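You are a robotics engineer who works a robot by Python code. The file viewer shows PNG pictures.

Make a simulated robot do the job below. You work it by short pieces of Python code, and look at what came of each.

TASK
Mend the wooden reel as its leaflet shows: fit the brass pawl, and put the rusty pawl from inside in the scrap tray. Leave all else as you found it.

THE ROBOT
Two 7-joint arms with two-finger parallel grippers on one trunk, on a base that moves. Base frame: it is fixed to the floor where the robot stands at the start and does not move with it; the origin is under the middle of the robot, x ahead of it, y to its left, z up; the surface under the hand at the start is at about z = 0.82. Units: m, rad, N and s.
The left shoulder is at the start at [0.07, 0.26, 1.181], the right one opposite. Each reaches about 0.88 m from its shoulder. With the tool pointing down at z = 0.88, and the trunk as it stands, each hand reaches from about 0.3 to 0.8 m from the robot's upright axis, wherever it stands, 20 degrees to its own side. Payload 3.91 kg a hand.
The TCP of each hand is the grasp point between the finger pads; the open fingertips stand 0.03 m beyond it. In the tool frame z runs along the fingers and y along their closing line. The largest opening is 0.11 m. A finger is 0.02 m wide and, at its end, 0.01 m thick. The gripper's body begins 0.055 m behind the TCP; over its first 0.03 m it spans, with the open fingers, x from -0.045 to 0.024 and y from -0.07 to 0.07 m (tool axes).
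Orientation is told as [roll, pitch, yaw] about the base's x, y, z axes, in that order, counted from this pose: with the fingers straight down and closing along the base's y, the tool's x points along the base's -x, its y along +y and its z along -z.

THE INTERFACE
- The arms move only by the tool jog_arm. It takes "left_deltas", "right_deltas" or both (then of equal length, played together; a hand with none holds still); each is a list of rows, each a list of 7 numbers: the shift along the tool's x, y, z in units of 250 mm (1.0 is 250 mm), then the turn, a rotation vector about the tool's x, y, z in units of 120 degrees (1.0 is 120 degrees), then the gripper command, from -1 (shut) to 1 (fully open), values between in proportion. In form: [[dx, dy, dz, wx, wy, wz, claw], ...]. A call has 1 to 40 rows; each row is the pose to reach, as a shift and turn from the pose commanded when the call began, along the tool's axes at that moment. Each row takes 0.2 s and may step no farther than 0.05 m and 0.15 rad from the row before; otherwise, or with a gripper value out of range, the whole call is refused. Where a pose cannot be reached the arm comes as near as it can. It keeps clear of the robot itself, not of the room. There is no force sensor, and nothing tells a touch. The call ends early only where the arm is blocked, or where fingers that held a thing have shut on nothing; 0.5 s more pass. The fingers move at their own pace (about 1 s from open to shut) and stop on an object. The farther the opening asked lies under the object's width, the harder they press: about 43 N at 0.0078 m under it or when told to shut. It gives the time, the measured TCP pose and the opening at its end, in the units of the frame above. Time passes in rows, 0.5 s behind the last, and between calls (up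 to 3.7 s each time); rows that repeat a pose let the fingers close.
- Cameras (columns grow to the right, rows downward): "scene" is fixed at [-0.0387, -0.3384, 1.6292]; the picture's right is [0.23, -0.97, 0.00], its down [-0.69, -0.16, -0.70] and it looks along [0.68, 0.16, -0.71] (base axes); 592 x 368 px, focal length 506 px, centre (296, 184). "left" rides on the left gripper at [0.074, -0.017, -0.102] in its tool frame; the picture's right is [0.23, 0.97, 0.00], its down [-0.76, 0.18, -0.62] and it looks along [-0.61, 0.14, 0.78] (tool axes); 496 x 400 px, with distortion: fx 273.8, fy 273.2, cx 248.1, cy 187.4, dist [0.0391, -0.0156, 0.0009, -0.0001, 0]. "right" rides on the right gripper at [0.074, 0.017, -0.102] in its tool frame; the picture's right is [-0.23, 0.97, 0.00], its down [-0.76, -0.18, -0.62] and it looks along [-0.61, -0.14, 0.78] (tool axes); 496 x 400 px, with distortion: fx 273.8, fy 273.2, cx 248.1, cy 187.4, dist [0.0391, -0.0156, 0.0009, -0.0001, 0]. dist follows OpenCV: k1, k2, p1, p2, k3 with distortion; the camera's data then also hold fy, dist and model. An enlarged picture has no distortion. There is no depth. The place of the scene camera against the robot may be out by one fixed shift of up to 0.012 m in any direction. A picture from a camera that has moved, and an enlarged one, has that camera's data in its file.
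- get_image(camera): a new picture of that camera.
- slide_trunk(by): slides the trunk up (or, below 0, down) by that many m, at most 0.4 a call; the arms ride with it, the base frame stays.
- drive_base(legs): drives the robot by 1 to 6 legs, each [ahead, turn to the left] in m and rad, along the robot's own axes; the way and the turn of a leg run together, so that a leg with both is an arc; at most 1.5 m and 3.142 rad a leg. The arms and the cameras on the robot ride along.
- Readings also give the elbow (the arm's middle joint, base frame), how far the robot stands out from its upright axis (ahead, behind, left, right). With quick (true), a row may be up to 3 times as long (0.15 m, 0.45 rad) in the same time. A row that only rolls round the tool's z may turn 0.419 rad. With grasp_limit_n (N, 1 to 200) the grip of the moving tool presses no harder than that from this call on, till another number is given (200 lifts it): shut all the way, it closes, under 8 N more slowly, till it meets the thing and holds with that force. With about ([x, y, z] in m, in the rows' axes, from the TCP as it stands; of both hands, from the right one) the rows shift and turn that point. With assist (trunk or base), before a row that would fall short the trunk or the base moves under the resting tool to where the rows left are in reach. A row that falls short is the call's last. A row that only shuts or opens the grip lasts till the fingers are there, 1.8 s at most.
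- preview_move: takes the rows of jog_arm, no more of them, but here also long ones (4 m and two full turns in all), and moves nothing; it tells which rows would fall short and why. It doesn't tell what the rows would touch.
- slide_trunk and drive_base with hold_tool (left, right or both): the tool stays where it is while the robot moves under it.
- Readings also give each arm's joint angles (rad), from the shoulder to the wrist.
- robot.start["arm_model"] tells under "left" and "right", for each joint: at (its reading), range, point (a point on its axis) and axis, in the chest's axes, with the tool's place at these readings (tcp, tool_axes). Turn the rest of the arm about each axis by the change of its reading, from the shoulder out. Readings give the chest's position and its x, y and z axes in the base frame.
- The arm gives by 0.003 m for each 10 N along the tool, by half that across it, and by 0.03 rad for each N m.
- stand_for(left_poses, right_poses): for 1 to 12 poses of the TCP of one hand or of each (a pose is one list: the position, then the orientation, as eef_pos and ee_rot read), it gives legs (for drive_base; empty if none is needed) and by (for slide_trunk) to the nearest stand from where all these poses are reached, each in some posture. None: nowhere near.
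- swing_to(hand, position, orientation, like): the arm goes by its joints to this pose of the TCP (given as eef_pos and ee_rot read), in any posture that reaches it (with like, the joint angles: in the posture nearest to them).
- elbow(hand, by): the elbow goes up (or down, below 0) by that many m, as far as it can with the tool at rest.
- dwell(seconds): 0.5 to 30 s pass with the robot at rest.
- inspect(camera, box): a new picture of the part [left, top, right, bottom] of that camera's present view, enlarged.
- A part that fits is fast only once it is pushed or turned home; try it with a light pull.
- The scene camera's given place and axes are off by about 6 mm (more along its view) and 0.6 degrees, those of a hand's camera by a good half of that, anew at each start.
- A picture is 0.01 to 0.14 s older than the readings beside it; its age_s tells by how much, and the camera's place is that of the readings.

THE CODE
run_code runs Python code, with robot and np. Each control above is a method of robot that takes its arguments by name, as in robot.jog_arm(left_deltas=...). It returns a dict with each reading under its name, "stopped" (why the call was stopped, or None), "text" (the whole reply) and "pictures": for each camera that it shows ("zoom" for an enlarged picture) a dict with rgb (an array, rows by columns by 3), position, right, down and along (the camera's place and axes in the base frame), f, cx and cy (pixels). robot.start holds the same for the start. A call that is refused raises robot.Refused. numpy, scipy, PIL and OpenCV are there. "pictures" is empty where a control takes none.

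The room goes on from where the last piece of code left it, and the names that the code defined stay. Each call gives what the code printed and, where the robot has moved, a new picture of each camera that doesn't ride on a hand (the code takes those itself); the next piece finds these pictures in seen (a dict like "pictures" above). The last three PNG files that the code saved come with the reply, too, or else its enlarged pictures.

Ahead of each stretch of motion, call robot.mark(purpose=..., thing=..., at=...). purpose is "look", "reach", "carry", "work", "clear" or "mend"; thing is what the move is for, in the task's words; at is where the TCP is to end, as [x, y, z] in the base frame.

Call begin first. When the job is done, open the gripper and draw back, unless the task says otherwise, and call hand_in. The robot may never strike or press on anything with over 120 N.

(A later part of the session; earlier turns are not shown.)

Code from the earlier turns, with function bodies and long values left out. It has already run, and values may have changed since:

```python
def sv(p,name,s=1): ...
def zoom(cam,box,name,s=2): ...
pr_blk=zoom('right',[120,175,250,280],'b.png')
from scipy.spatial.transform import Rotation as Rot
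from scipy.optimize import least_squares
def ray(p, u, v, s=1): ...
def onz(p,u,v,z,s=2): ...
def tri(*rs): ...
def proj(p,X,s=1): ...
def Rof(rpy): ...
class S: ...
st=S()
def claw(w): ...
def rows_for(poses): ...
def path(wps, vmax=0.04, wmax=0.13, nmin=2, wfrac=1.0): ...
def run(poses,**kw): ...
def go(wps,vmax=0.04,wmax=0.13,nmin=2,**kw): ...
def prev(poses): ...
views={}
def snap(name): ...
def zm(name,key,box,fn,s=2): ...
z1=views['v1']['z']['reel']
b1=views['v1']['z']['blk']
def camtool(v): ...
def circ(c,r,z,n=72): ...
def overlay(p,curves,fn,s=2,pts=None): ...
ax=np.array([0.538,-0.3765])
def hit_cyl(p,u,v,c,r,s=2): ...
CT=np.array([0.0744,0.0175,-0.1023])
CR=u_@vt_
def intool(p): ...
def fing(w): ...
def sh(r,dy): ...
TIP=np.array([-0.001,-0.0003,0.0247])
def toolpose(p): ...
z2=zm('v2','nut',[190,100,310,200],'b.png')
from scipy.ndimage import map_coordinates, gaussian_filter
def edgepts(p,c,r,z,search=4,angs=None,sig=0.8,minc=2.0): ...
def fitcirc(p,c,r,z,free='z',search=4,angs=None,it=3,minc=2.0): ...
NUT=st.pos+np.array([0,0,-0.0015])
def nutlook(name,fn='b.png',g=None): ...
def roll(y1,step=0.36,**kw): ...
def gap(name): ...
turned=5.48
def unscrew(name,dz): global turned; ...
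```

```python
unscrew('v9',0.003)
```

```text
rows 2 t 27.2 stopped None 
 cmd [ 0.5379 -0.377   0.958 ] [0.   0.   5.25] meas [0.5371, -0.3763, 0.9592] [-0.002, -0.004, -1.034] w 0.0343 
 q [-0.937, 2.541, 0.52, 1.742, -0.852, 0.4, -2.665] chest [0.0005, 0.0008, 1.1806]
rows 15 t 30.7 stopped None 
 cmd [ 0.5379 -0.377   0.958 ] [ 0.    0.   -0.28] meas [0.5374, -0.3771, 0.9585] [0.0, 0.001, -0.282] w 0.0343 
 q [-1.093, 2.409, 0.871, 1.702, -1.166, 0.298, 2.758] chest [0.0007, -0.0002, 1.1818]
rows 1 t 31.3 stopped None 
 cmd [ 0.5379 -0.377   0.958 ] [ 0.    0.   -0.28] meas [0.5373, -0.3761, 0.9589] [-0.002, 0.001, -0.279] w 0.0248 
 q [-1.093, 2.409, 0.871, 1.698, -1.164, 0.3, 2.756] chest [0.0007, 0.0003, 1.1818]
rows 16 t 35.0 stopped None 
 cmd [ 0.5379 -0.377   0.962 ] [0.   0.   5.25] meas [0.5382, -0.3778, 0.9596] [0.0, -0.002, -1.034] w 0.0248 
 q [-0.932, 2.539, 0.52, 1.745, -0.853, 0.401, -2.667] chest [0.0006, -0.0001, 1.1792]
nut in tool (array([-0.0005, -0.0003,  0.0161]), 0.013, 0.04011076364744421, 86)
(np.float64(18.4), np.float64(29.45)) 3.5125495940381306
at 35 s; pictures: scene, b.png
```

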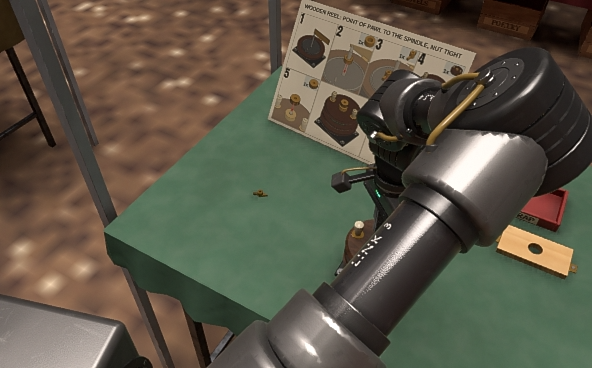

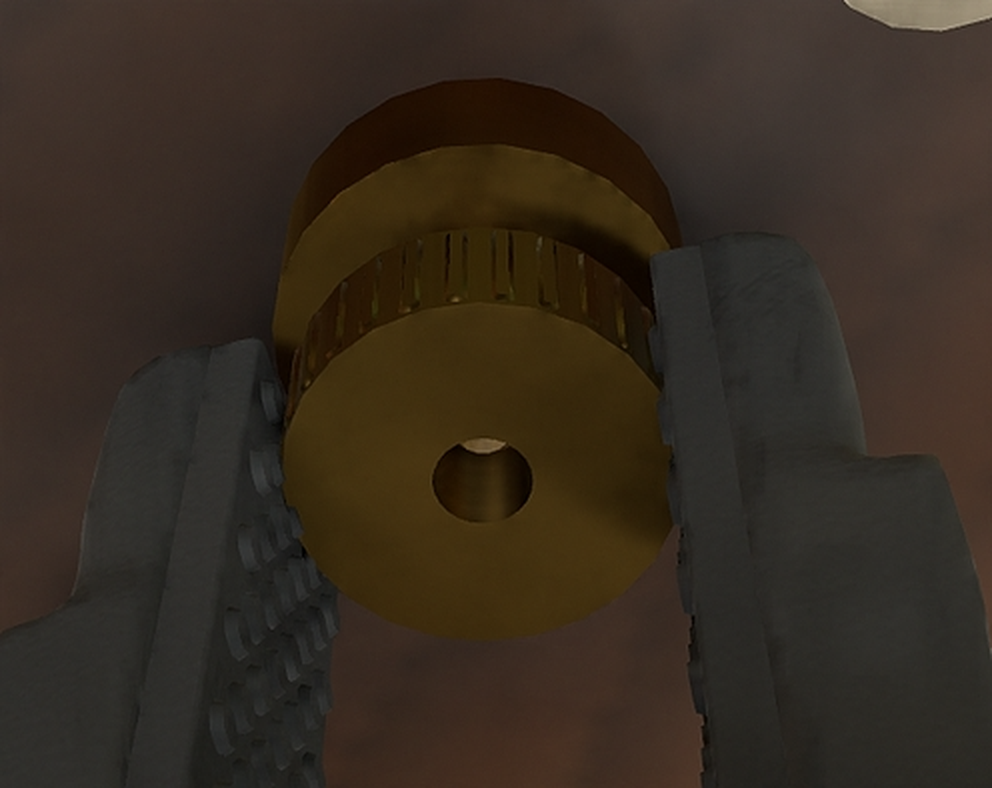

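```python
unscrew('v10',0.0037)
```

```text
rows 2 t 36.0 stopped None 
 cmd [ 0.5379 -0.377   0.9587] [0.   0.   5.25] meas [0.5368, -0.3776, 0.9582] [-0.002, 0.0, -1.032] w 0.034 
 q [-0.934, 2.539, 0.518, 1.747, -0.85, 0.398, -2.665] chest [-0.0009, -0.0009, 1.1808]
rows 15 t 39.4 stopped None 
 cmd [ 0.5379 -0.377   0.9587] [ 0.    0.   -0.28] meas [0.5379, -0.3766, 0.9579] [-0.002, 0.0, -0.282] w 0.034 
 q [-1.096, 2.407, 0.883, 1.7, -1.175, 0.297, 2.758] chest [0.0006, -0.0, 1.1812]
rows 1 t 40.2 stopped None 
 cmd [ 0.5379 -0.377   0.9587] [ 0.    0.   -0.28] meas [0.537, -0.3771, 0.9583] [-0.004, -0.002, -0.28] w 0.0242 
 q [-1.094, 2.409, 0.883, 1.7, -1.175, 0.298, 2.756] chest [0.0005, 0.0002, 1.1813]
rows 16 t 43.9 stopped None 
 cmd [ 0.5379 -0.377   0.9627] [0.   0.   5.25] meas [0.5371, -0.3766, 0.962] [-0.002, 0.003, -1.031] w 0.0245 
 q [-0.925, 2.548, 0.501, 1.74, -0.836, 0.417, -2.667] chest [0.0005, 0.0003, 1.1821]
nut in tool (array([-0.001 , -0.0003,  0.016 ]), 0.013, 0.045187322408157815, 79)
(np.float64(22.4), np.float64(33.55)) 4.392676429336312
at 44 s; pictures: scene, b.png
```

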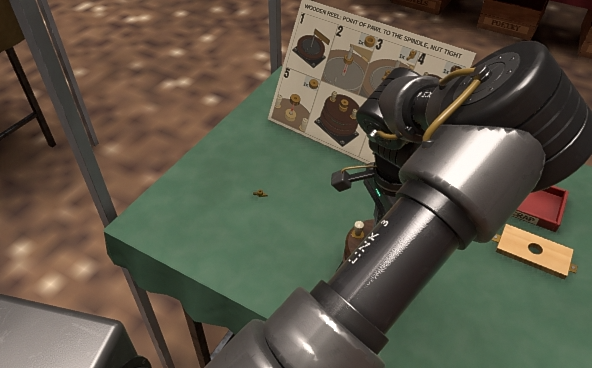

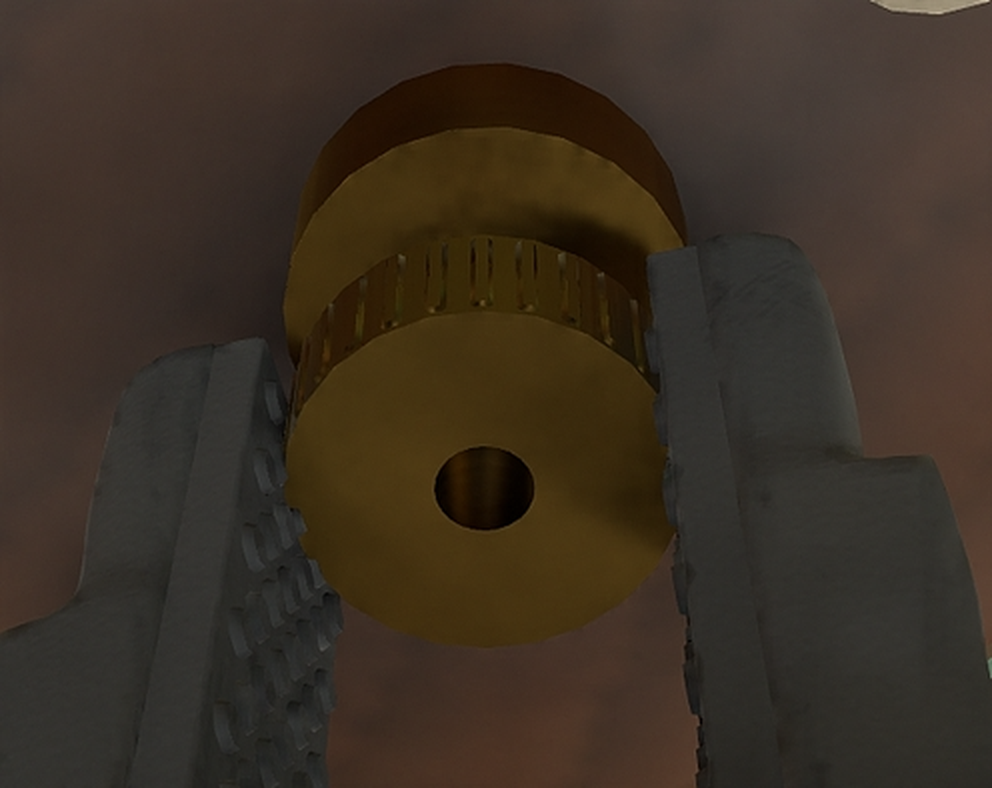

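```python
NUTFREE=st.pos.copy()
NP=np.array([0.505,-0.56,0.868])
ps=path([(st.pos+[0,0,0.015],[0,0,5.25],0),([0.5379,-0.377,0.99],[0,0,5.25],0),([0.522,-0.47,1.0],[0,0,5.05],0),([0.505,-0.555,0.95],[0,0,4.9],0),(NP,[0,0,4.9],0)],vmax=0.035)
t=robot.preview_move(right_deltas=rows_for(ps))['text']; print(t)
assert t.startswith('every')
robot.mark(purpose='carry',thing='nut',at=[0.505,-0.56,0.848])
run(ps)
p=snap('v11'); sv(p,'a.png',2)
```

```text
every row is in reach
rows 12 t 46.8 stopped None 
 cmd [ 0.505 -0.56   0.868] [0.  0.  4.9] meas [0.5054, -0.5602, 0.8677] [0.002, 0.0, -1.387] w 0.0245 
 q [-1.065, 2.29, 0.29, 1.478, -0.705, 0.394, -2.735] chest [0.0004, -0.0, 1.1818]
at 47 s; pictures: scene, a.png
```

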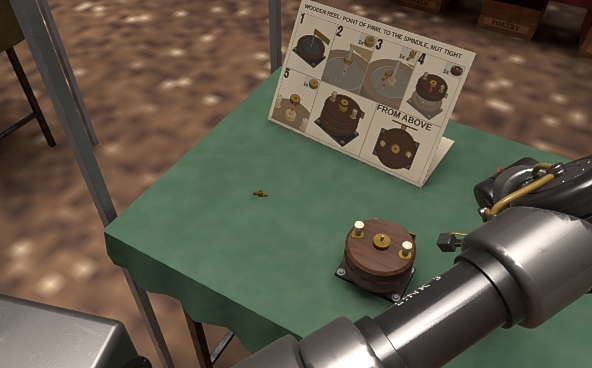

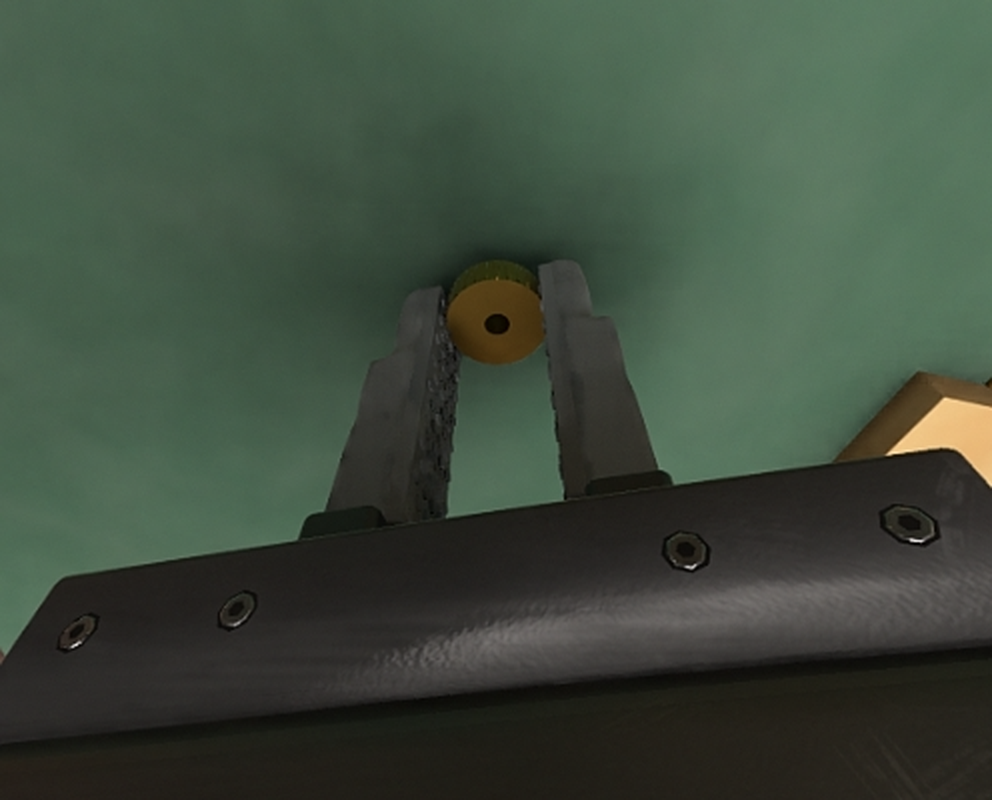

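```python
print('bot',tri(ray(b1,811,216,2),ray(pr_blk,584,159,2),ray(p,919,372,2)))
print('top',tri(ray(b1,788,274,2),ray(pr_blk,573,200,2),ray(p,945,397,2)))
zm('v11','blk',[420,165,496,230],'a.png')
zoom('scene',[395,45,475,125],'b.png')
ps_reel2=zoom('scene',[325,205,435,305],'c.png')
```

```text
bot (array([ 0.6416, -0.6002,  0.8269]), [0.001373021760366637, 0.001330978003217064, 0.002300147203736636])
top (array([ 0.6425, -0.601 ,  0.8389]), [0.0013032416491532504, 0.0012409418671685288, 0.0020716263223797033])
at 47 s; pictures: a.png, b.png, c.png
```

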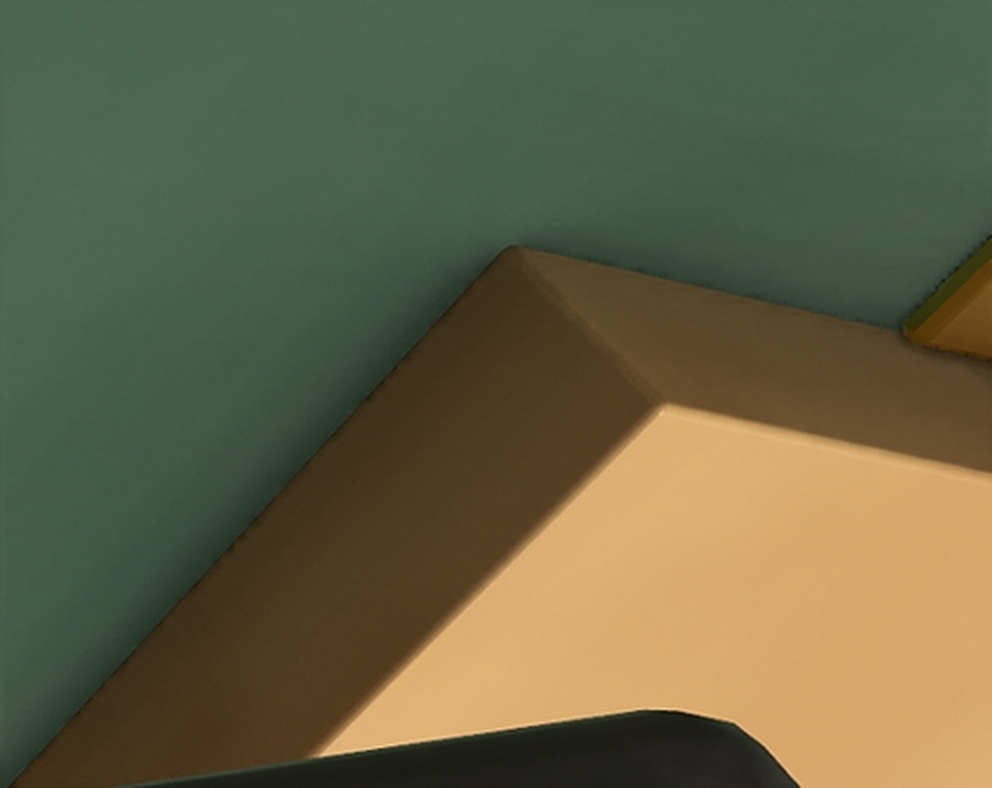

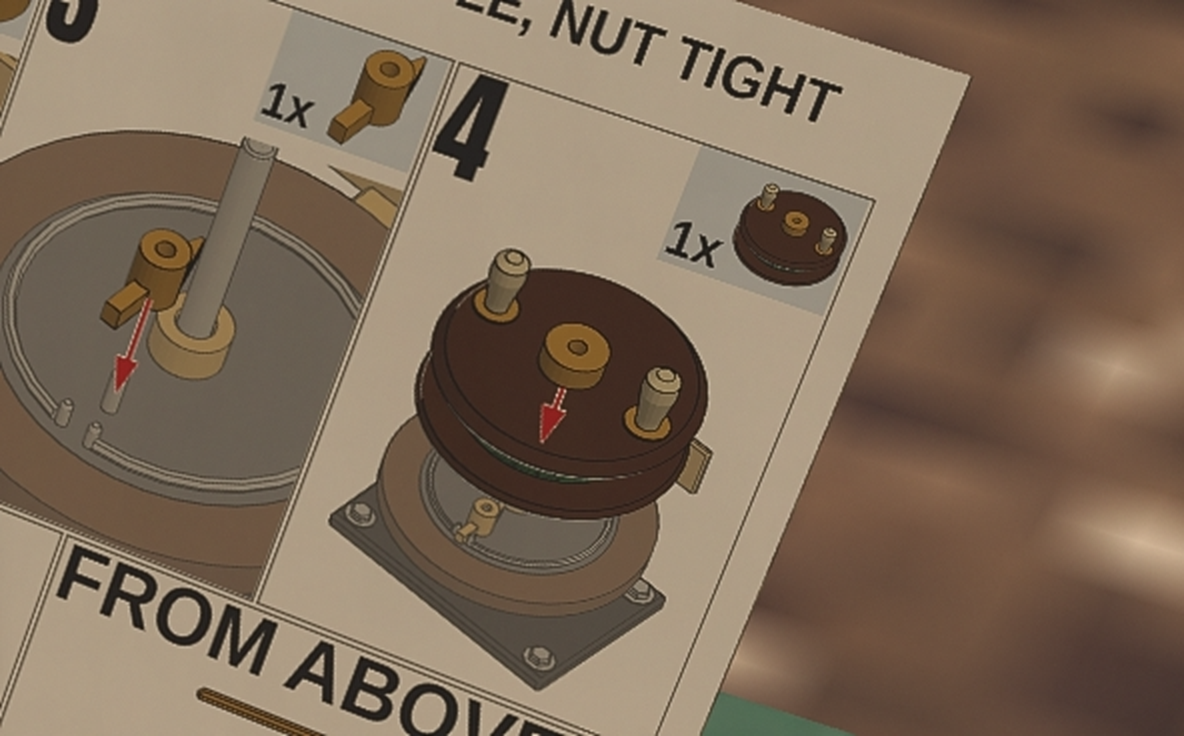

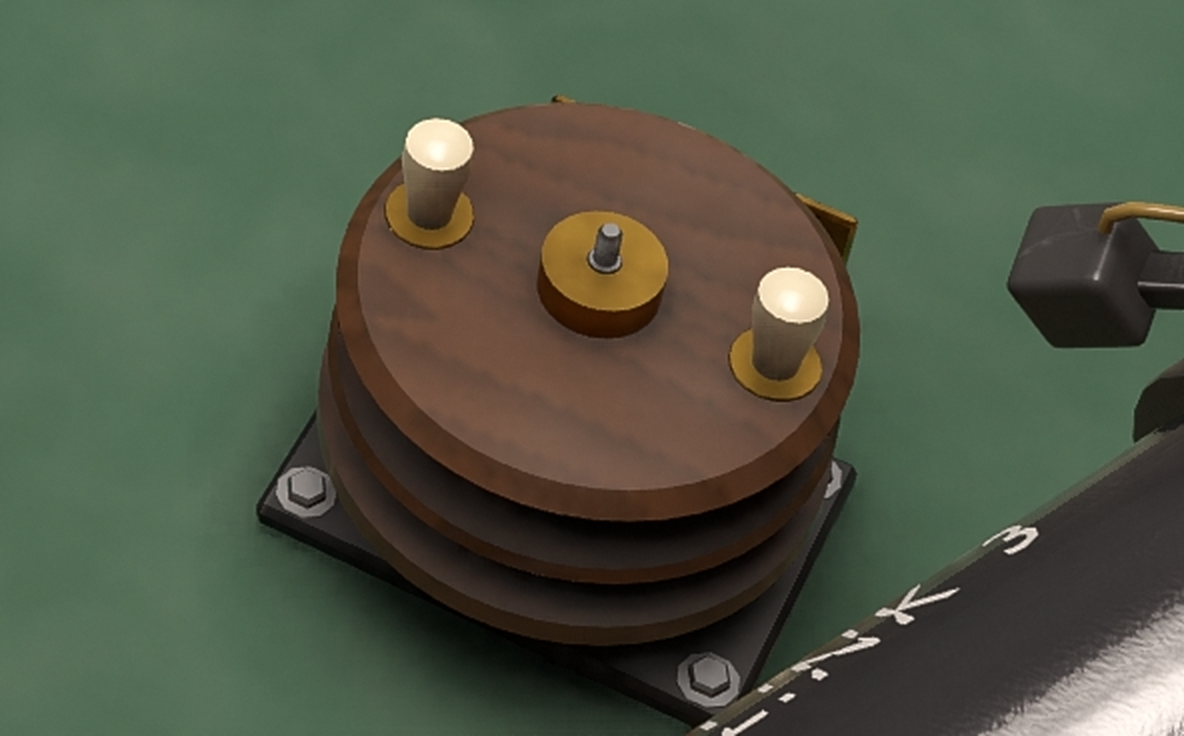

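```python
robot.mark(purpose='carry',thing='nut',at=[0.505,-0.56,0.851])
go([([0.505,-0.56,0.851],[0,0,4.9],0)],vmax=0.007)
nutlook('v12','a.png'); zm('v12','blk',[420,165,496,230],'b.png')
print(toolpose(views['v11']['full'])[0],toolpose(views['v12']['full'])[0])
```

```text
rows 4 t 48.0 stopped None 
 cmd [ 0.505 -0.56   0.851] [0.  0.  4.9] meas [0.5032, -0.56, 0.8539] [0.002, -0.001, -1.387] w 0.0245 
 q [-1.089, 2.316, 0.239, 1.471, -0.628, 0.4, -2.704] chest [0.0012, 0.001, 1.1813]
nut in tool (array([-0.001 , -0.0002,  0.0158]), 0.013, 0.0391895143794143, 79)
[ 0.5052 -0.561   0.8658] [ 0.5038 -0.5605  0.8542]
at 48 s; pictures: scene, a.png, b.png
```

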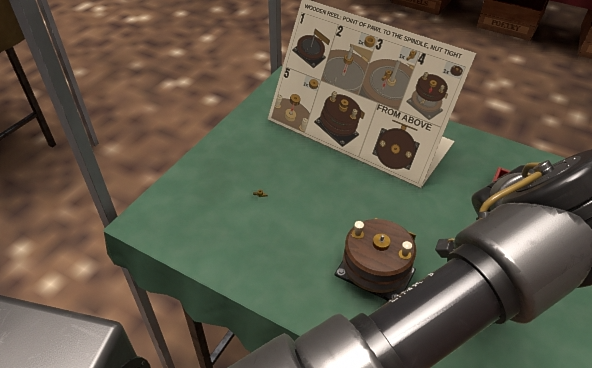

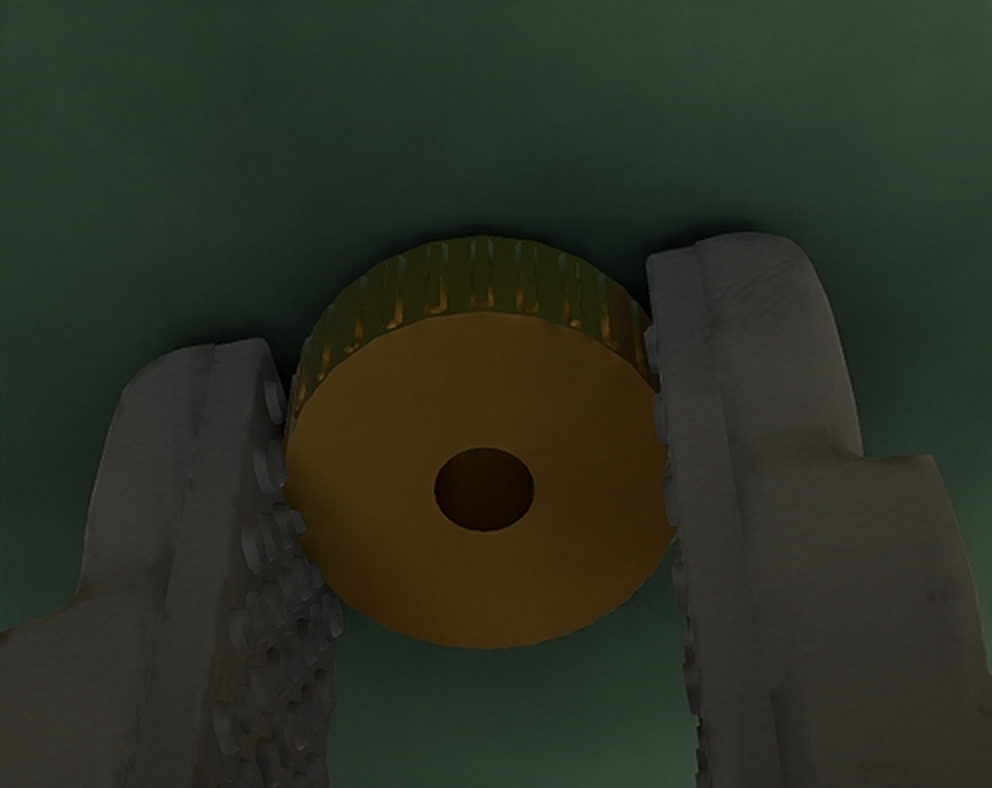

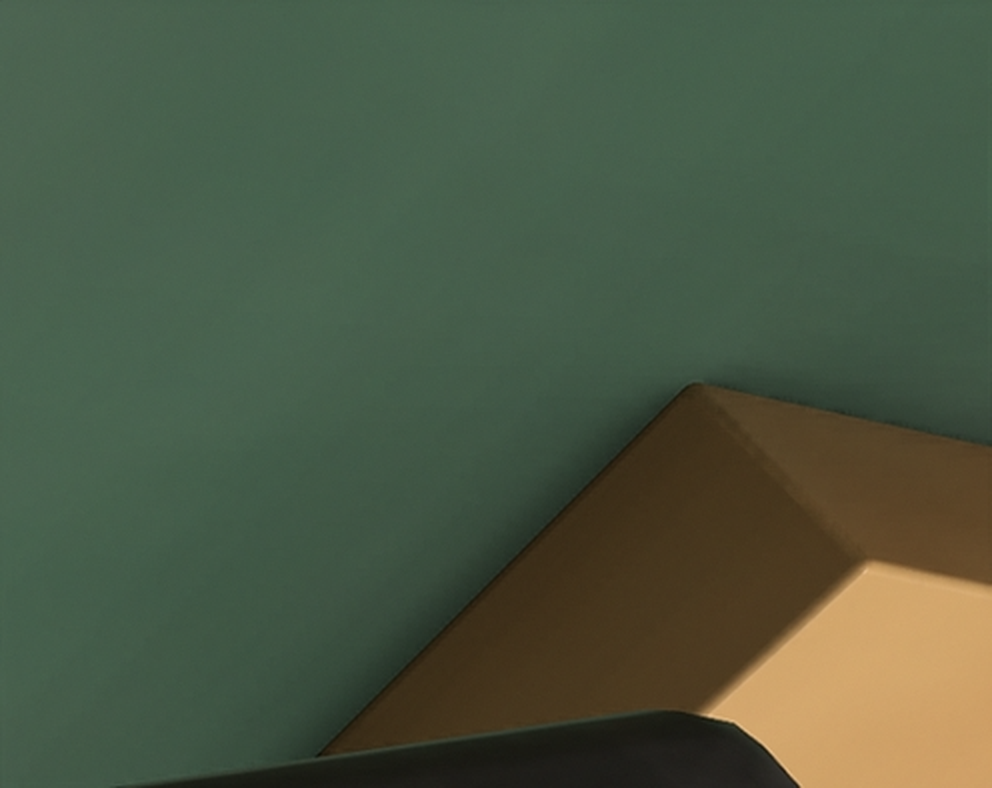

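```python
NUTREST=np.array([0.5045,-0.56,0.8538])
robot.mark(purpose='clear',thing='nut',at=NUTREST.tolist())
run([(NUTREST,[0,0,4.9],0.0),(NUTREST,[0,0,4.9],0.036)])
nutlook('v13','a.png')
HUB=np.array([0.5377,-0.377,0.941])
ps=path([([0.5045,-0.56,0.88],[0,0,4.9],0.036),([0.507,-0.545,0.96],[0,0,4.92],0.04),([0.522,-0.46,0.998],[0,0,5.08],0.042),([0.5377,-0.38,0.992],[0,0,5.25],0.042),([0.5377,-0.377,0.968],[0,0,5.25],0.042)],vmax=0.04)
ps+=[(HUB+[0,0,d],[0,0,5.25],0.042) for d in (0.015,0.005,0)]
t=robot.preview_move(right_deltas=rows_for(ps))['text']; print(t)
assert t.startswith('every')
robot.mark(purpose='reach',thing='spool',at=HUB.tolist())
run(ps)
p=snap('v14'); sv(p,'b.png',2); z=zm('v14','hub',[190,100,310,200],'c.png')
print(fitcirc(intool(z),[-0.001,-0.0003],0.015,0.016,search=12))
```

```text
rows 2 t 48.9 stopped None 
 cmd [ 0.5045 -0.56    0.8538] [0.  0.  4.9] meas [0.504, -0.5601, 0.8546] [0.002, -0.002, -1.385] w 0.0362 
 q [-1.084, 2.316, 0.239, 1.48, -0.63, 0.393, -2.7] chest [0.0004, 0.0002, 1.1803]
nut in tool (array([-0.0021, -0.0006,  0.0156]), 0.013, 0.0335058127220525, 89)
every row is in reach
rows 13 t 51.9 stopped None 
 cmd [ 0.5377 -0.377   0.941 ] [0.   0.   5.25] meas [0.5361, -0.3771, 0.9409] [-0.003, 0.0, -1.035] w 0.0402 
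 q [-0.97, 2.543, 0.504, 1.74, -0.817, 0.375, -2.658] chest [-0.0012, -0.0008, 1.1801]
(array([-0.0005,  0.0007,  0.0168]), 0.015, 0.01884337459492555, 90)
at 52 s; pictures: scene, a.png, b.png, c.png
```

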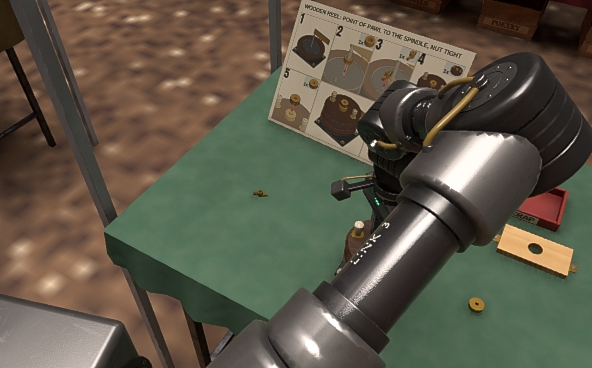

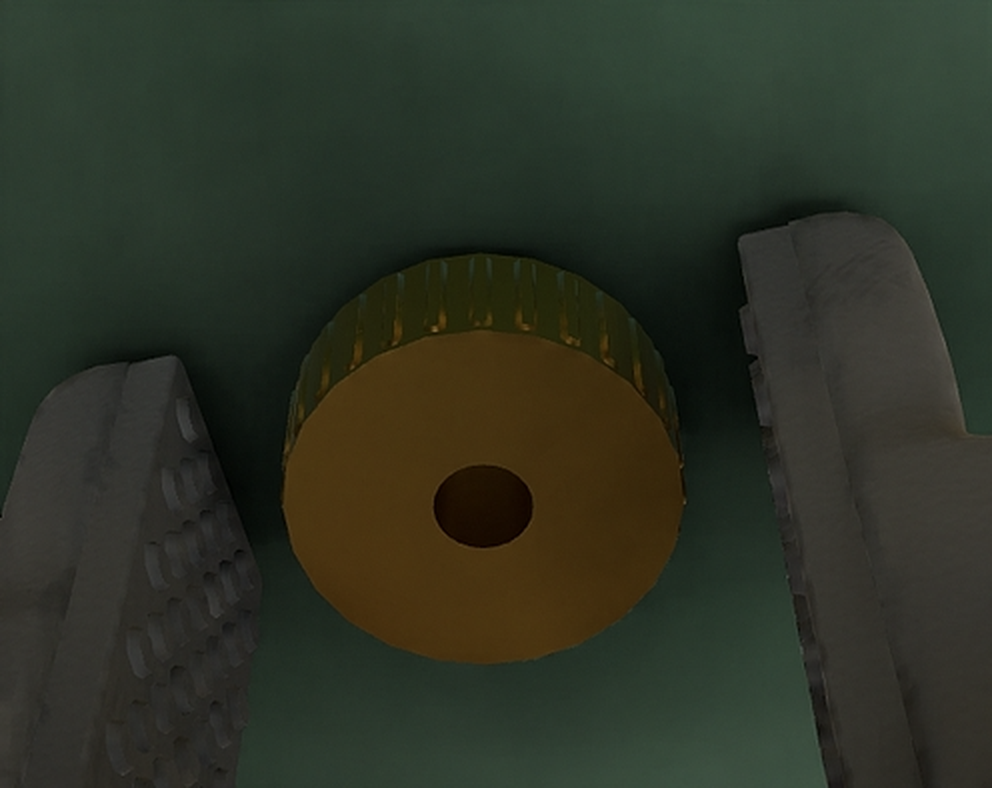

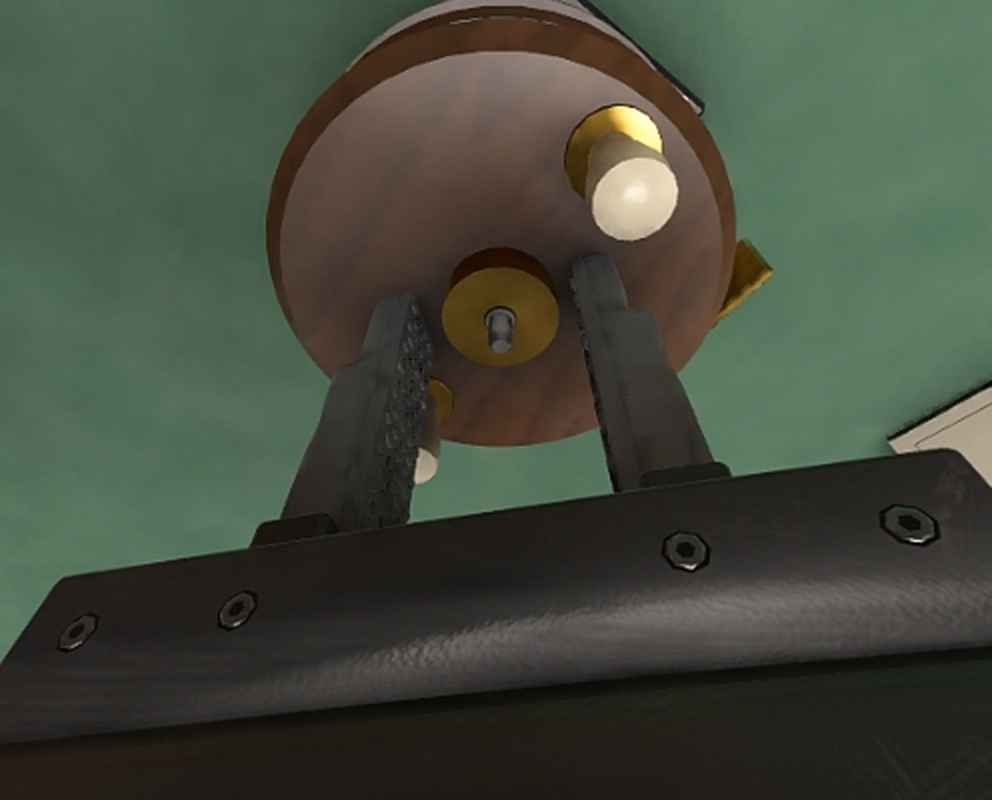

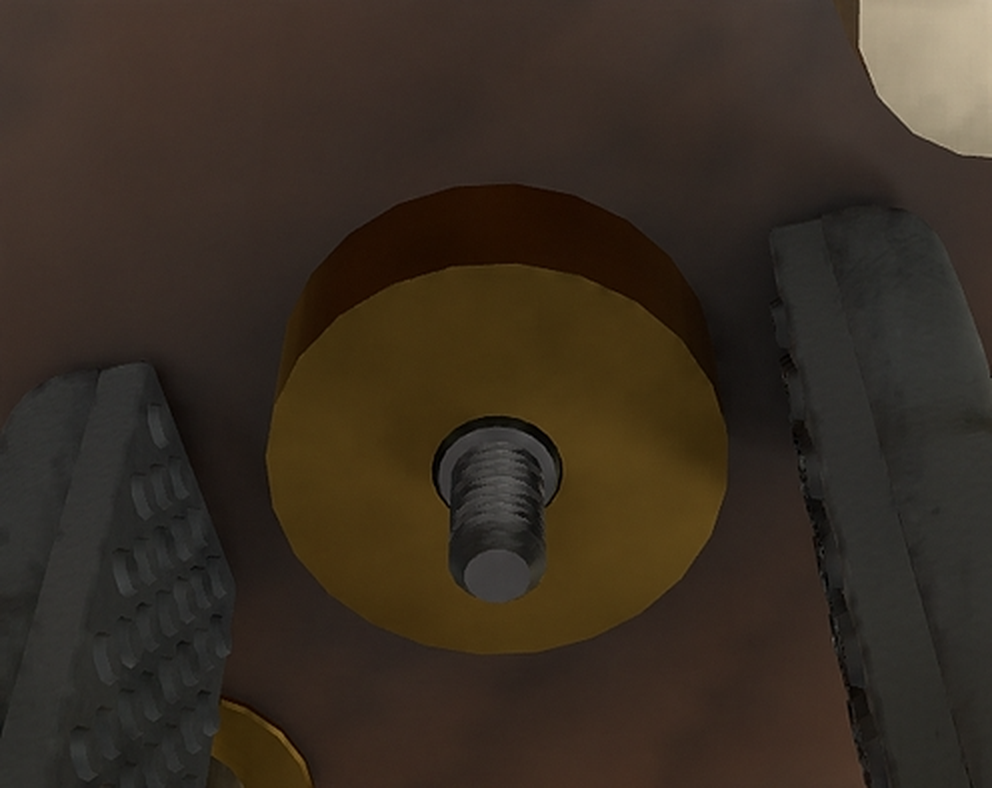

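```python
HUB=st.pos+Rof(st.rpy)@np.array([0.0003,0.001,0.0005]); print(HUB)
robot.mark(purpose='reach',thing='spool',at=HUB.tolist())
r=run([(HUB,st.rpy,0.036),(HUB,st.rpy,0.0)])
def hublook(name,fn='c.png'):
    p=snap(name); z=zm(name,'hub',[190,100,310,200],fn)
    f=fitcirc(intool(z),[-0.001,-0.0003],0.015,0.0163,search=14); print('hub in tool',f); views[name]['hub']=f[0]; return p
hublook('v15','a.png')
assert 0.026<r['right_width']<0.031
robot.mark(purpose='carry',thing='spool',at=(HUB+[0,0,0.095]).tolist())
go([(HUB+[0,0,0.095],st.rpy,0.0)],vmax=0.011)
p=hublook('v16','c.png'); sv(p,'b.png',2)
zoom('scene',[310,170,440,305],'a.png');
```

```text
[ 0.5384 -0.3762  0.9405]
rows 2 t 52.6 stopped None 
 cmd [ 0.5384 -0.3762  0.9405] [0.   0.   5.25] meas [0.5379, -0.3764, 0.9412] [-0.003, 0.0, -1.035] w 0.0287 
 q [-0.972, 2.548, 0.504, 1.738, -0.817, 0.375, -2.656] chest [-0.0014, -0.0006, 1.1801]
hub in tool (array([-0.001 , -0.0003,  0.016 ]), 0.015, 0.04402756320103819, 85)
rows 10 t 54.9 stopped None 
 cmd [ 0.5384 -0.3762  1.0355] [0.   0.   5.25] meas [0.5367, -0.3752, 1.0359] [-0.003, 0.0, -1.035] w 0.0286 
 q [-0.803, 2.541, 0.576, 1.721, -0.997, 0.534, -2.716] chest [-0.0012, -0.0006, 1.18]
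hub in tool (array([-0.001 , -0.0003,  0.016 ]), 0.015, 0.03612388886283305, 83)
at 55 s; pictures: scene, c.png, b.png, a.png
```

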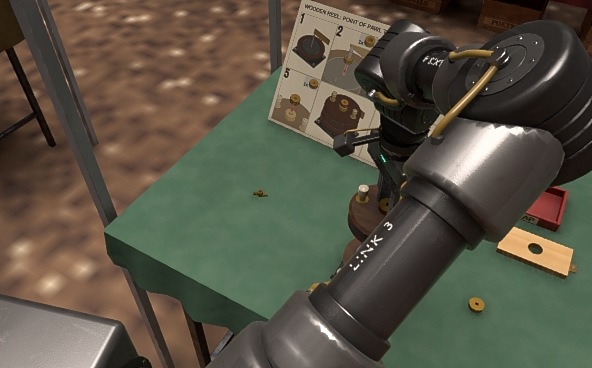

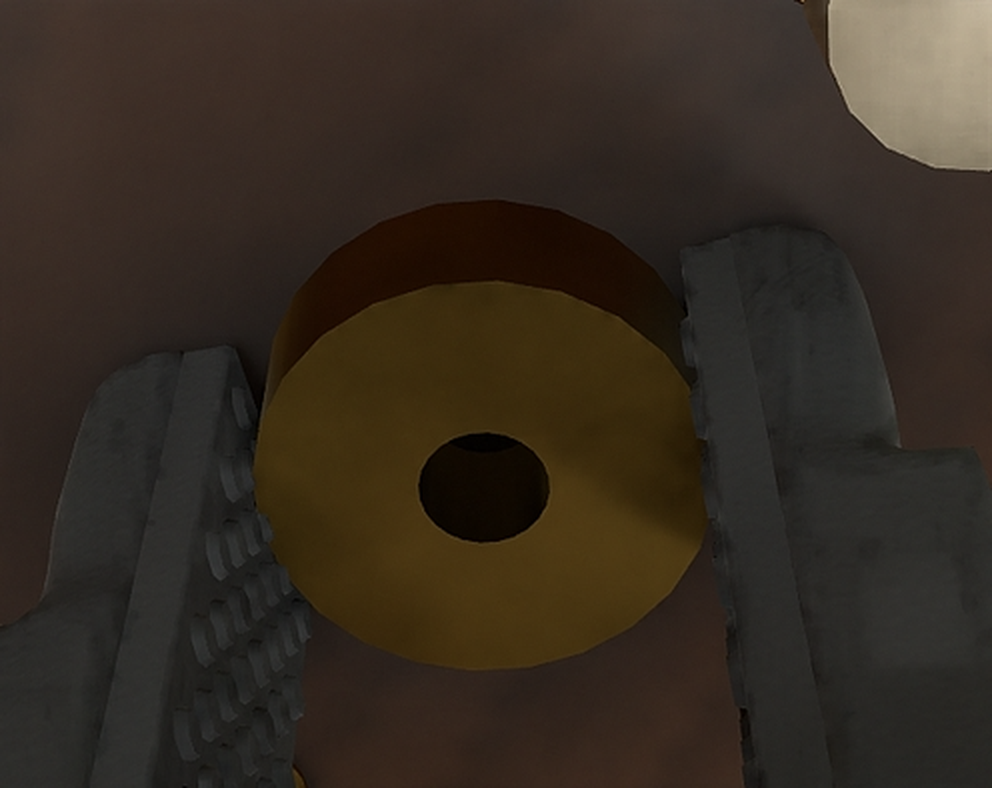

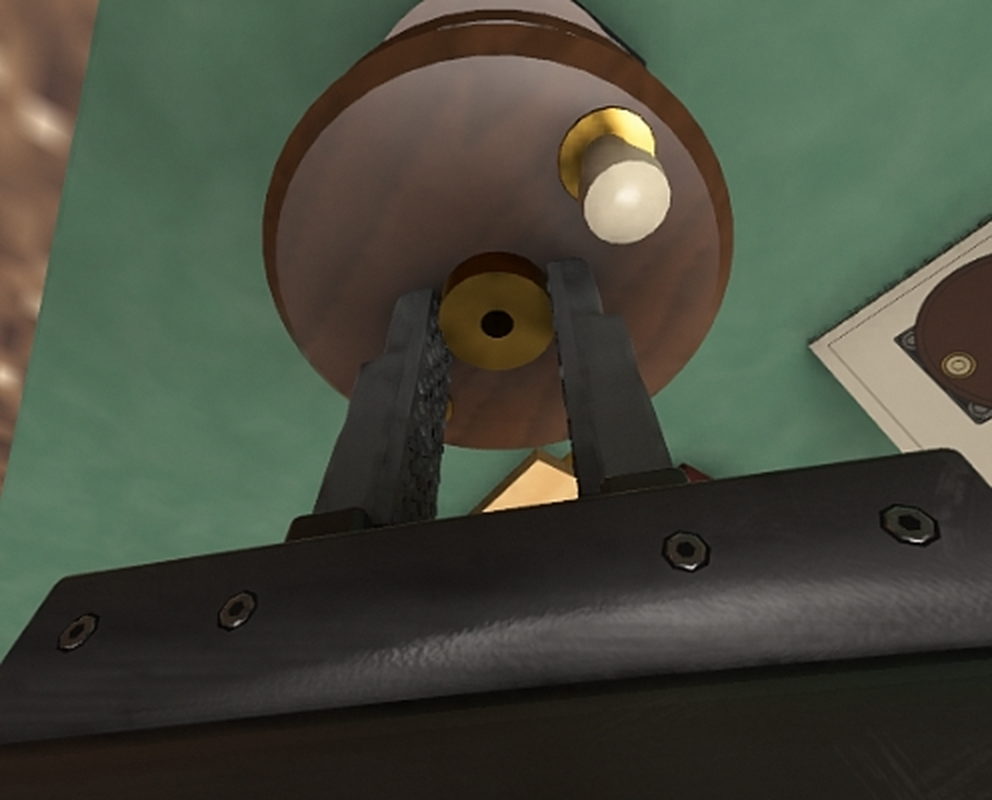

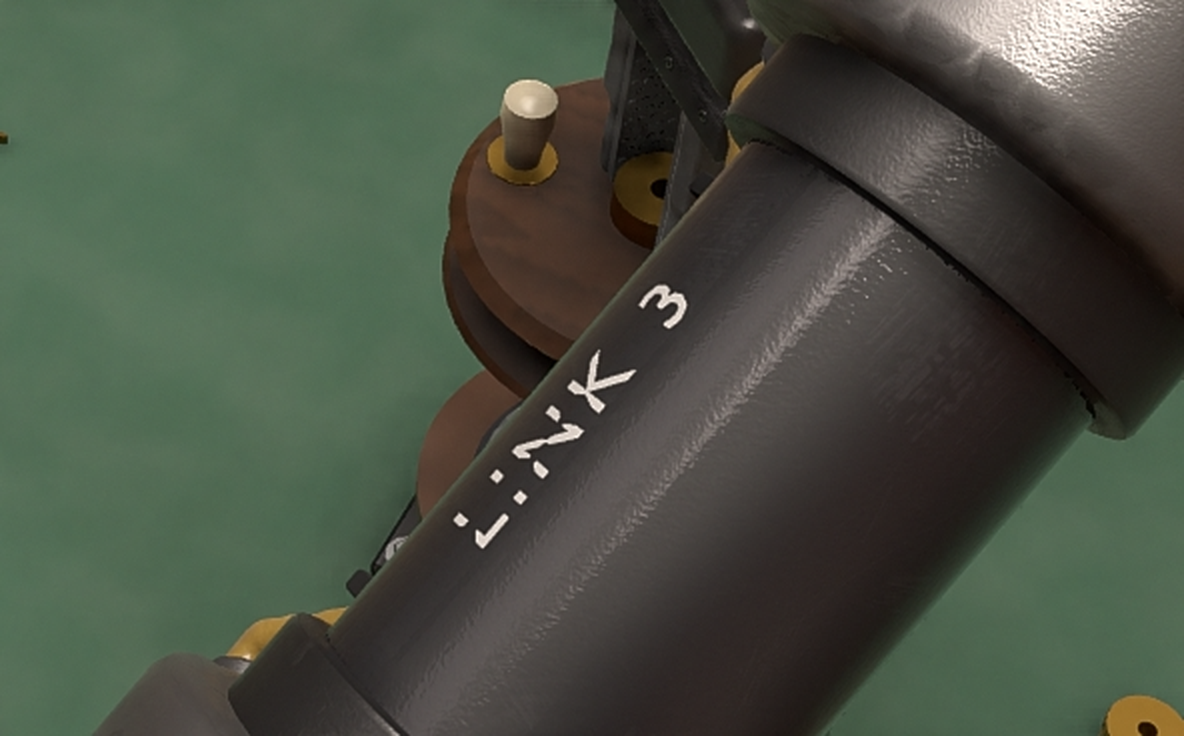

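```python
AX=np.array([0.5386,-0.3768])
def shifted(p,d):
    q=dict(p); q['position']=np.array(p['position'])+d; return q
h=onz(ps_reel2,605,262,0.9255); dS=np.r_[AX,0.9255]-h; print(dS)
S2=shifted(ps_reel2,dS)
print('face',fitcirc(z2,AX,0.058,0.9149,free='r',search=10,angs=np.linspace(2,3.6,30)) if False else '')
f=fitcirc(z1,AX,0.059,0.9149,free='r',search=10); print(f)
overlay(S2,[circ(AX,f[1],0.9149),circ(AX,0.064,0.910),circ(AX,0.064,0.885),circ(AX,0.064,0.880),circ(AX,0.064,0.865),circ(AX,0.064,0.860)],'a.png')
hb=fitcirc(b1,[0.6565,-0.6707],0.016,0.839,free='r',search=8); print(hb)
hb0=fitcirc(pr_blk,[0.6565,-0.6707],0.016,0.839,free='r',search=8); print(hb0)
zz=zm('v16','blk',[225,210,305,270],'b.png')
ps_tray=zoom('scene',[480,175,592,290],'c.png')
```

```text
[ 0.0059 -0.0183  0.    ]
face 
(array([ 0.5396, -0.377 ,  0.9149]), np.float64(0.05859427050588708), 0.17934998629380583, 69)
(array([ 0.6582, -0.673 ,  0.839 ]), np.float64(0.013956420146597093), 0.052939201444265026, 90)
(array([ 0.6572, -0.6713,  0.839 ]), np.float64(0.013949840187473379), 0.07071616165525534, 89)
at 55 s; pictures: a.png, b.png, c.png
```

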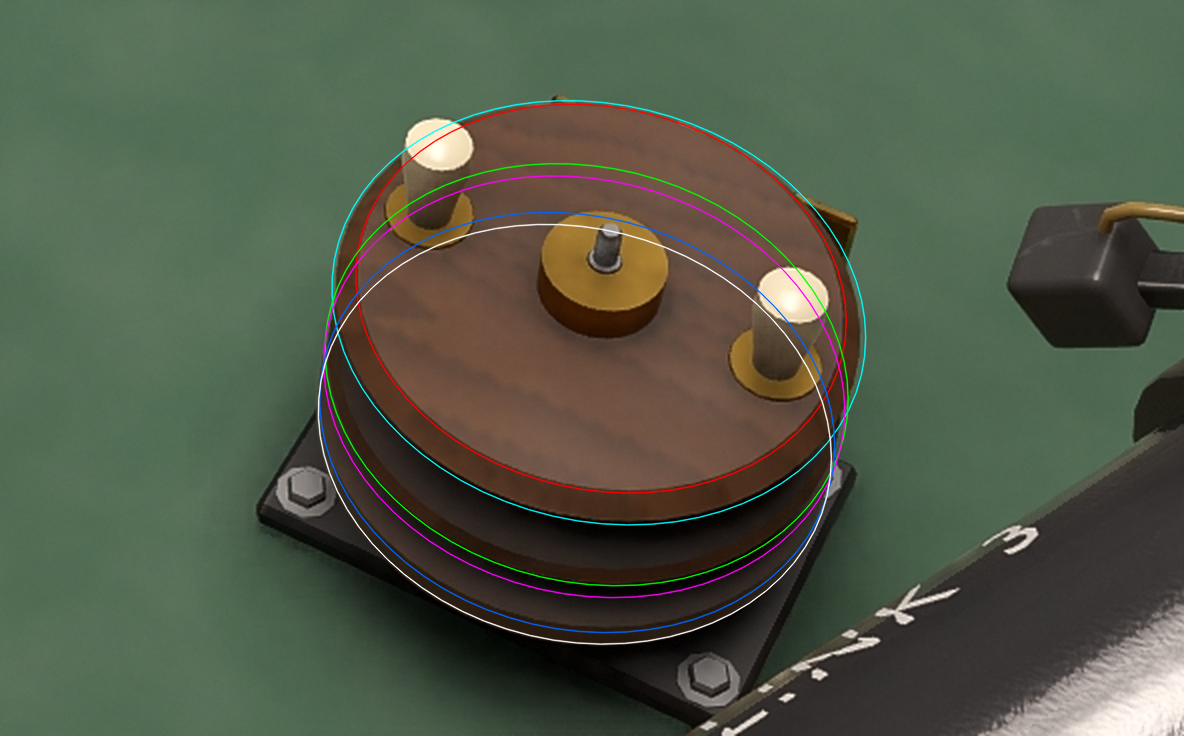

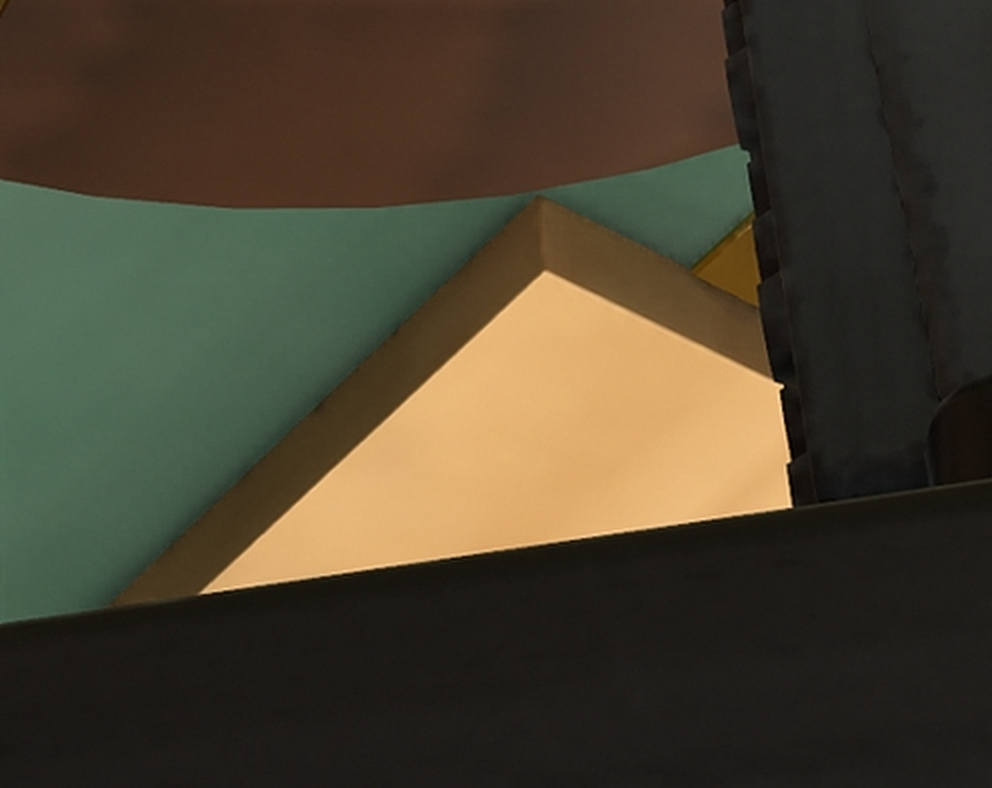

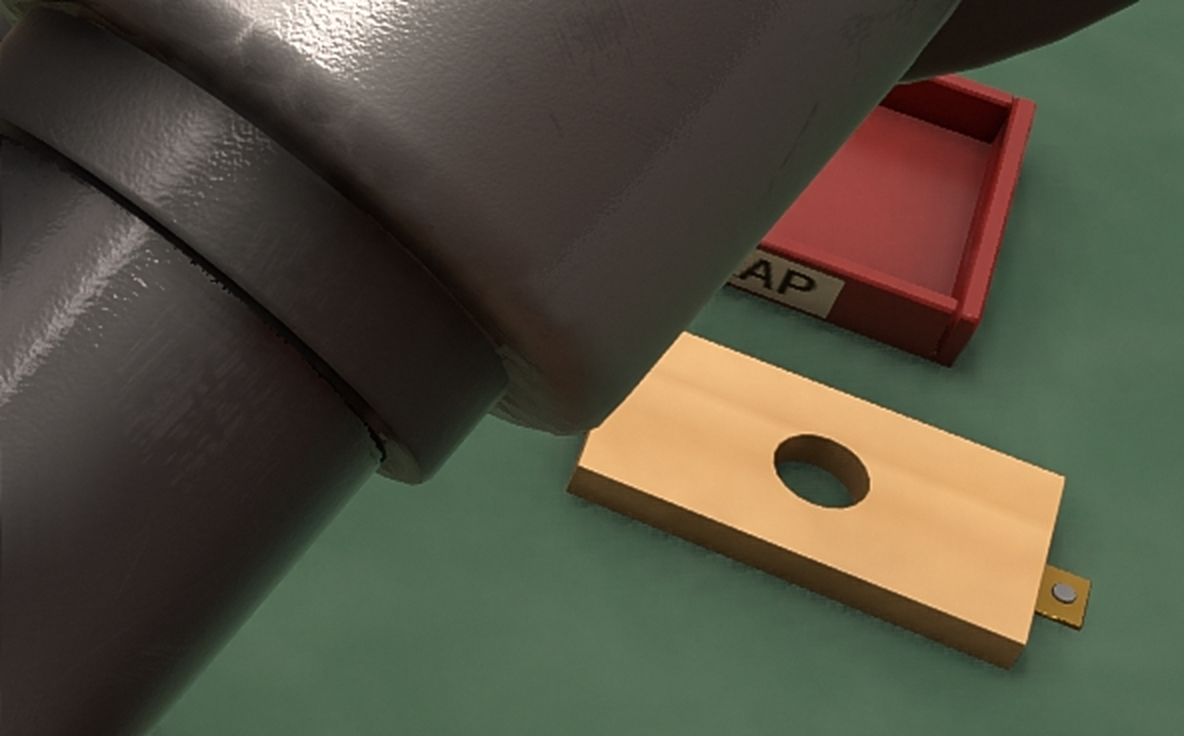

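```python
obs=[]
def ob(pt,view,key,u,v,sig=None):
    p=views[view]['full'] if key=='full' else views[view]['z'][key]
    q=dict(p); q['position']=np.zeros(3); q['right'],q['down'],q['along']=np.eye(3)
    d=ray(q,u,v,2)[1]
    obs.append((pt,view,d,(1.5 if sig is None else sig)/2/p['f']+0.0002))
def ob3(pt,view,key,X,tool=True):
    p=views[view]['z'][key]; u,v=proj(intool(p) if tool else p,X,2)[0]; ob(pt,view,key,u,v,0.7)
for a in [('v0','blk',573,200),('v1','blk',788,274),('v11','blk',662,407),('v12','blk',866,565),('v16','blk',546,271)]: ob('btnl',*a,sig=2.5)
for a in [('v0','blk',584,159),('v1','blk',811,216),('v11','blk',513,243),('v12','blk',695,380),('v16','blk',541,196)]: ob('bbnl',*a,sig=2.5)
for a in [('v0','blk',592,425),('v16','blk',784,385)]: ob('btfl',*a,sig=2.5)
for a in [('v1','blk',91,385),('v2','full',82,532)]: ob('btnr',*a)
ob3('hole','v0','blk',hb0[0],False); ob3('hole','v1','blk',hb[0],False)
ob3('nut','v1','reel',fitcirc(z1,ax,0.013,0.9418)[0],False)
for k in ('v2','v3','v4'): ob3('nut',k,'nut',fitcirc(intool(views[k]['z']['nut']),[-0.001,-0.0003],0.013,0.0165,search=10)[0]+np.array([0,0,0.00025*(k=='v4')]))
ob3('nut','v5','nut',np.array([-0.0005,-0.0003,0.0164+0.0009]))
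ob3('nut','v14','hub',np.array([-0.0005,0.0007,0.0168-0.0147]))
for a in [('v0','reel',324,544),('v1','reel',199,594),('v2','full',331,353),('v4','full',448,141)]: ob('kR',*a)
for a in [('v1','reel',793,472),('v2','full',677,290),('v4','full',528,443),('v5','full',607,166),('v14','full',635,199)]: ob('kL',*a)
for a in [('v1','fing',606,617),('v5','full',893,403),('v14','full',887,441),('v16','full',808,346)]: ob('leaf',*a,sig=2.5)
for a in [('v0','reel',758,135),('v1','reel',773,10),('v2','full',651,12),('v5','full',685,84),('v14','full',703,108)]: ob('pnl',*a,sig=3)
def vpose(k):
    v=views[k]; t,R=toolpose(v['full']); t2=np.array(v['rd']['right_eef_pos']); R2=Rof(v['rd']['right_ee_rot'])
    return (t+t2)/2,Rot.from_matrix([R,R2]).mean().as_matrix()
def BA(verbose=True):
    vs=sorted({o[1] for o in obs}); pts=sorted({o[0] for o in obs}); VP={k:vpose(k) for k in vs}
    X0=[tri(*[(VP[v][0]+VP[v][1]@CT,VP[v][1]@CR@d) for q,v,d,s in obs if q==p])[0] for p in pts]
    def unpack(x):
        he=x[:6]; dv=x[6:6+6*len(vs)].reshape(-1,6); X=x[6+6*len(vs):].reshape(-1,3)
        ct=CT+he[:3]; cr=Rot.from_rotvec(he[3:]).as_matrix()@CR
        T={k:(VP[k][0]+d[:3],Rot.from_rotvec(d[3:]).as_matrix()@VP[k][1]) for k,d in zip(vs,dv)}
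        return he,dv,dict(zip(pts,X)),ct,cr,T
    def res(x):
        he,dv,X,ct,cr,T=unpack(x); r=[he[:3]/0.002,he[3:]/0.005,(dv[:,:3]/0.0005).ravel(),(dv[:,3:]/0.0013).ravel()]
        for q,v,d,s in obs:
            t,R=T[v]; c=(R@cr).T@(X[q]-t-R@ct); r.append((c[:2]/c[2]-d[:2]/d[2])/s)
        return np.concatenate(r)
    so=least_squares(res,np.r_[np.zeros(6+6*len(vs)),np.ravel(X0)],x_scale=1e-3,loss='soft_l1',f_scale=2)
    he,dv,X,ct,cr,T=unpack(so.x); sd=np.sqrt(np.diag(np.linalg.inv(so.jac.T@so.jac)))
    if verbose:
        print('cost',so.cost,len(so.fun)-len(so.x),'he',he,sd[:6])
        for p,s in zip(pts,sd[6+6*len(vs):].reshape(-1,3)): print(p,X[p],s)
        rr=so.fun[6+6*len(vs):].reshape(-1,2)
        for o,e in zip(obs,rr):
            if abs(e).max()>2: print('  out',o[:2],e)
    return X,ct,cr,T
X,ct,cr,T=BA()
def true_tool(x): return ct+cr@CR.T@(np.array(x)-CT)
print('tip',true_tool(TIP),'hub',true_tool(views['v16']['hub']))
```

```text
cost 510.1457384473944 50 he [ 0.0009  0.001  -0.0001  0.0037  0.0036  0.0032] [0.0006 0.0005 0.002  0.0019 0.0025 0.0034]
bbnl [ 0.6424 -0.6022  0.8235] [0.0013 0.001  0.0024]
btfl [ 0.6787 -0.6105  0.8406] [0.0016 0.0015 0.0028]
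btnl [ 0.6425 -0.6027  0.8367] [0.0013 0.001  0.0024]
btnr [ 0.6061 -0.7319  0.8332] [0.0047 0.0138 0.0094]
hole [ 0.6567 -0.6747  0.8367] [0.0015 0.0013 0.0025]
kL [ 0.55   -0.3327  0.9408] [0.0005 0.0004 0.0022]
kR [ 0.5242 -0.4193  0.9403] [0.0004 0.0004 0.0021]
leaf [ 0.7902 -0.4505  0.8193] [0.0068 0.0032 0.0066]
nut [ 0.537  -0.3759  0.9401] [0.0003 0.0004 0.0021]
pnl [ 0.517  -0.3004  0.8208] [0.0012 0.001  0.0047]
  out ('btfl', 'v0') [  0.5397 -29.1094]
  out ('pnl', 'v0') [-2.3082  1.4629]
  out ('pnl', 'v5') [-59.4586 -49.4979]
  out ('pnl', 'v14') [-60.1078 -56.9046]
tip [0.0004 0.     0.0248] hub [0.0004 0.0001 0.0162]
at 55 s; pictures: none, as the robot has not moved
```

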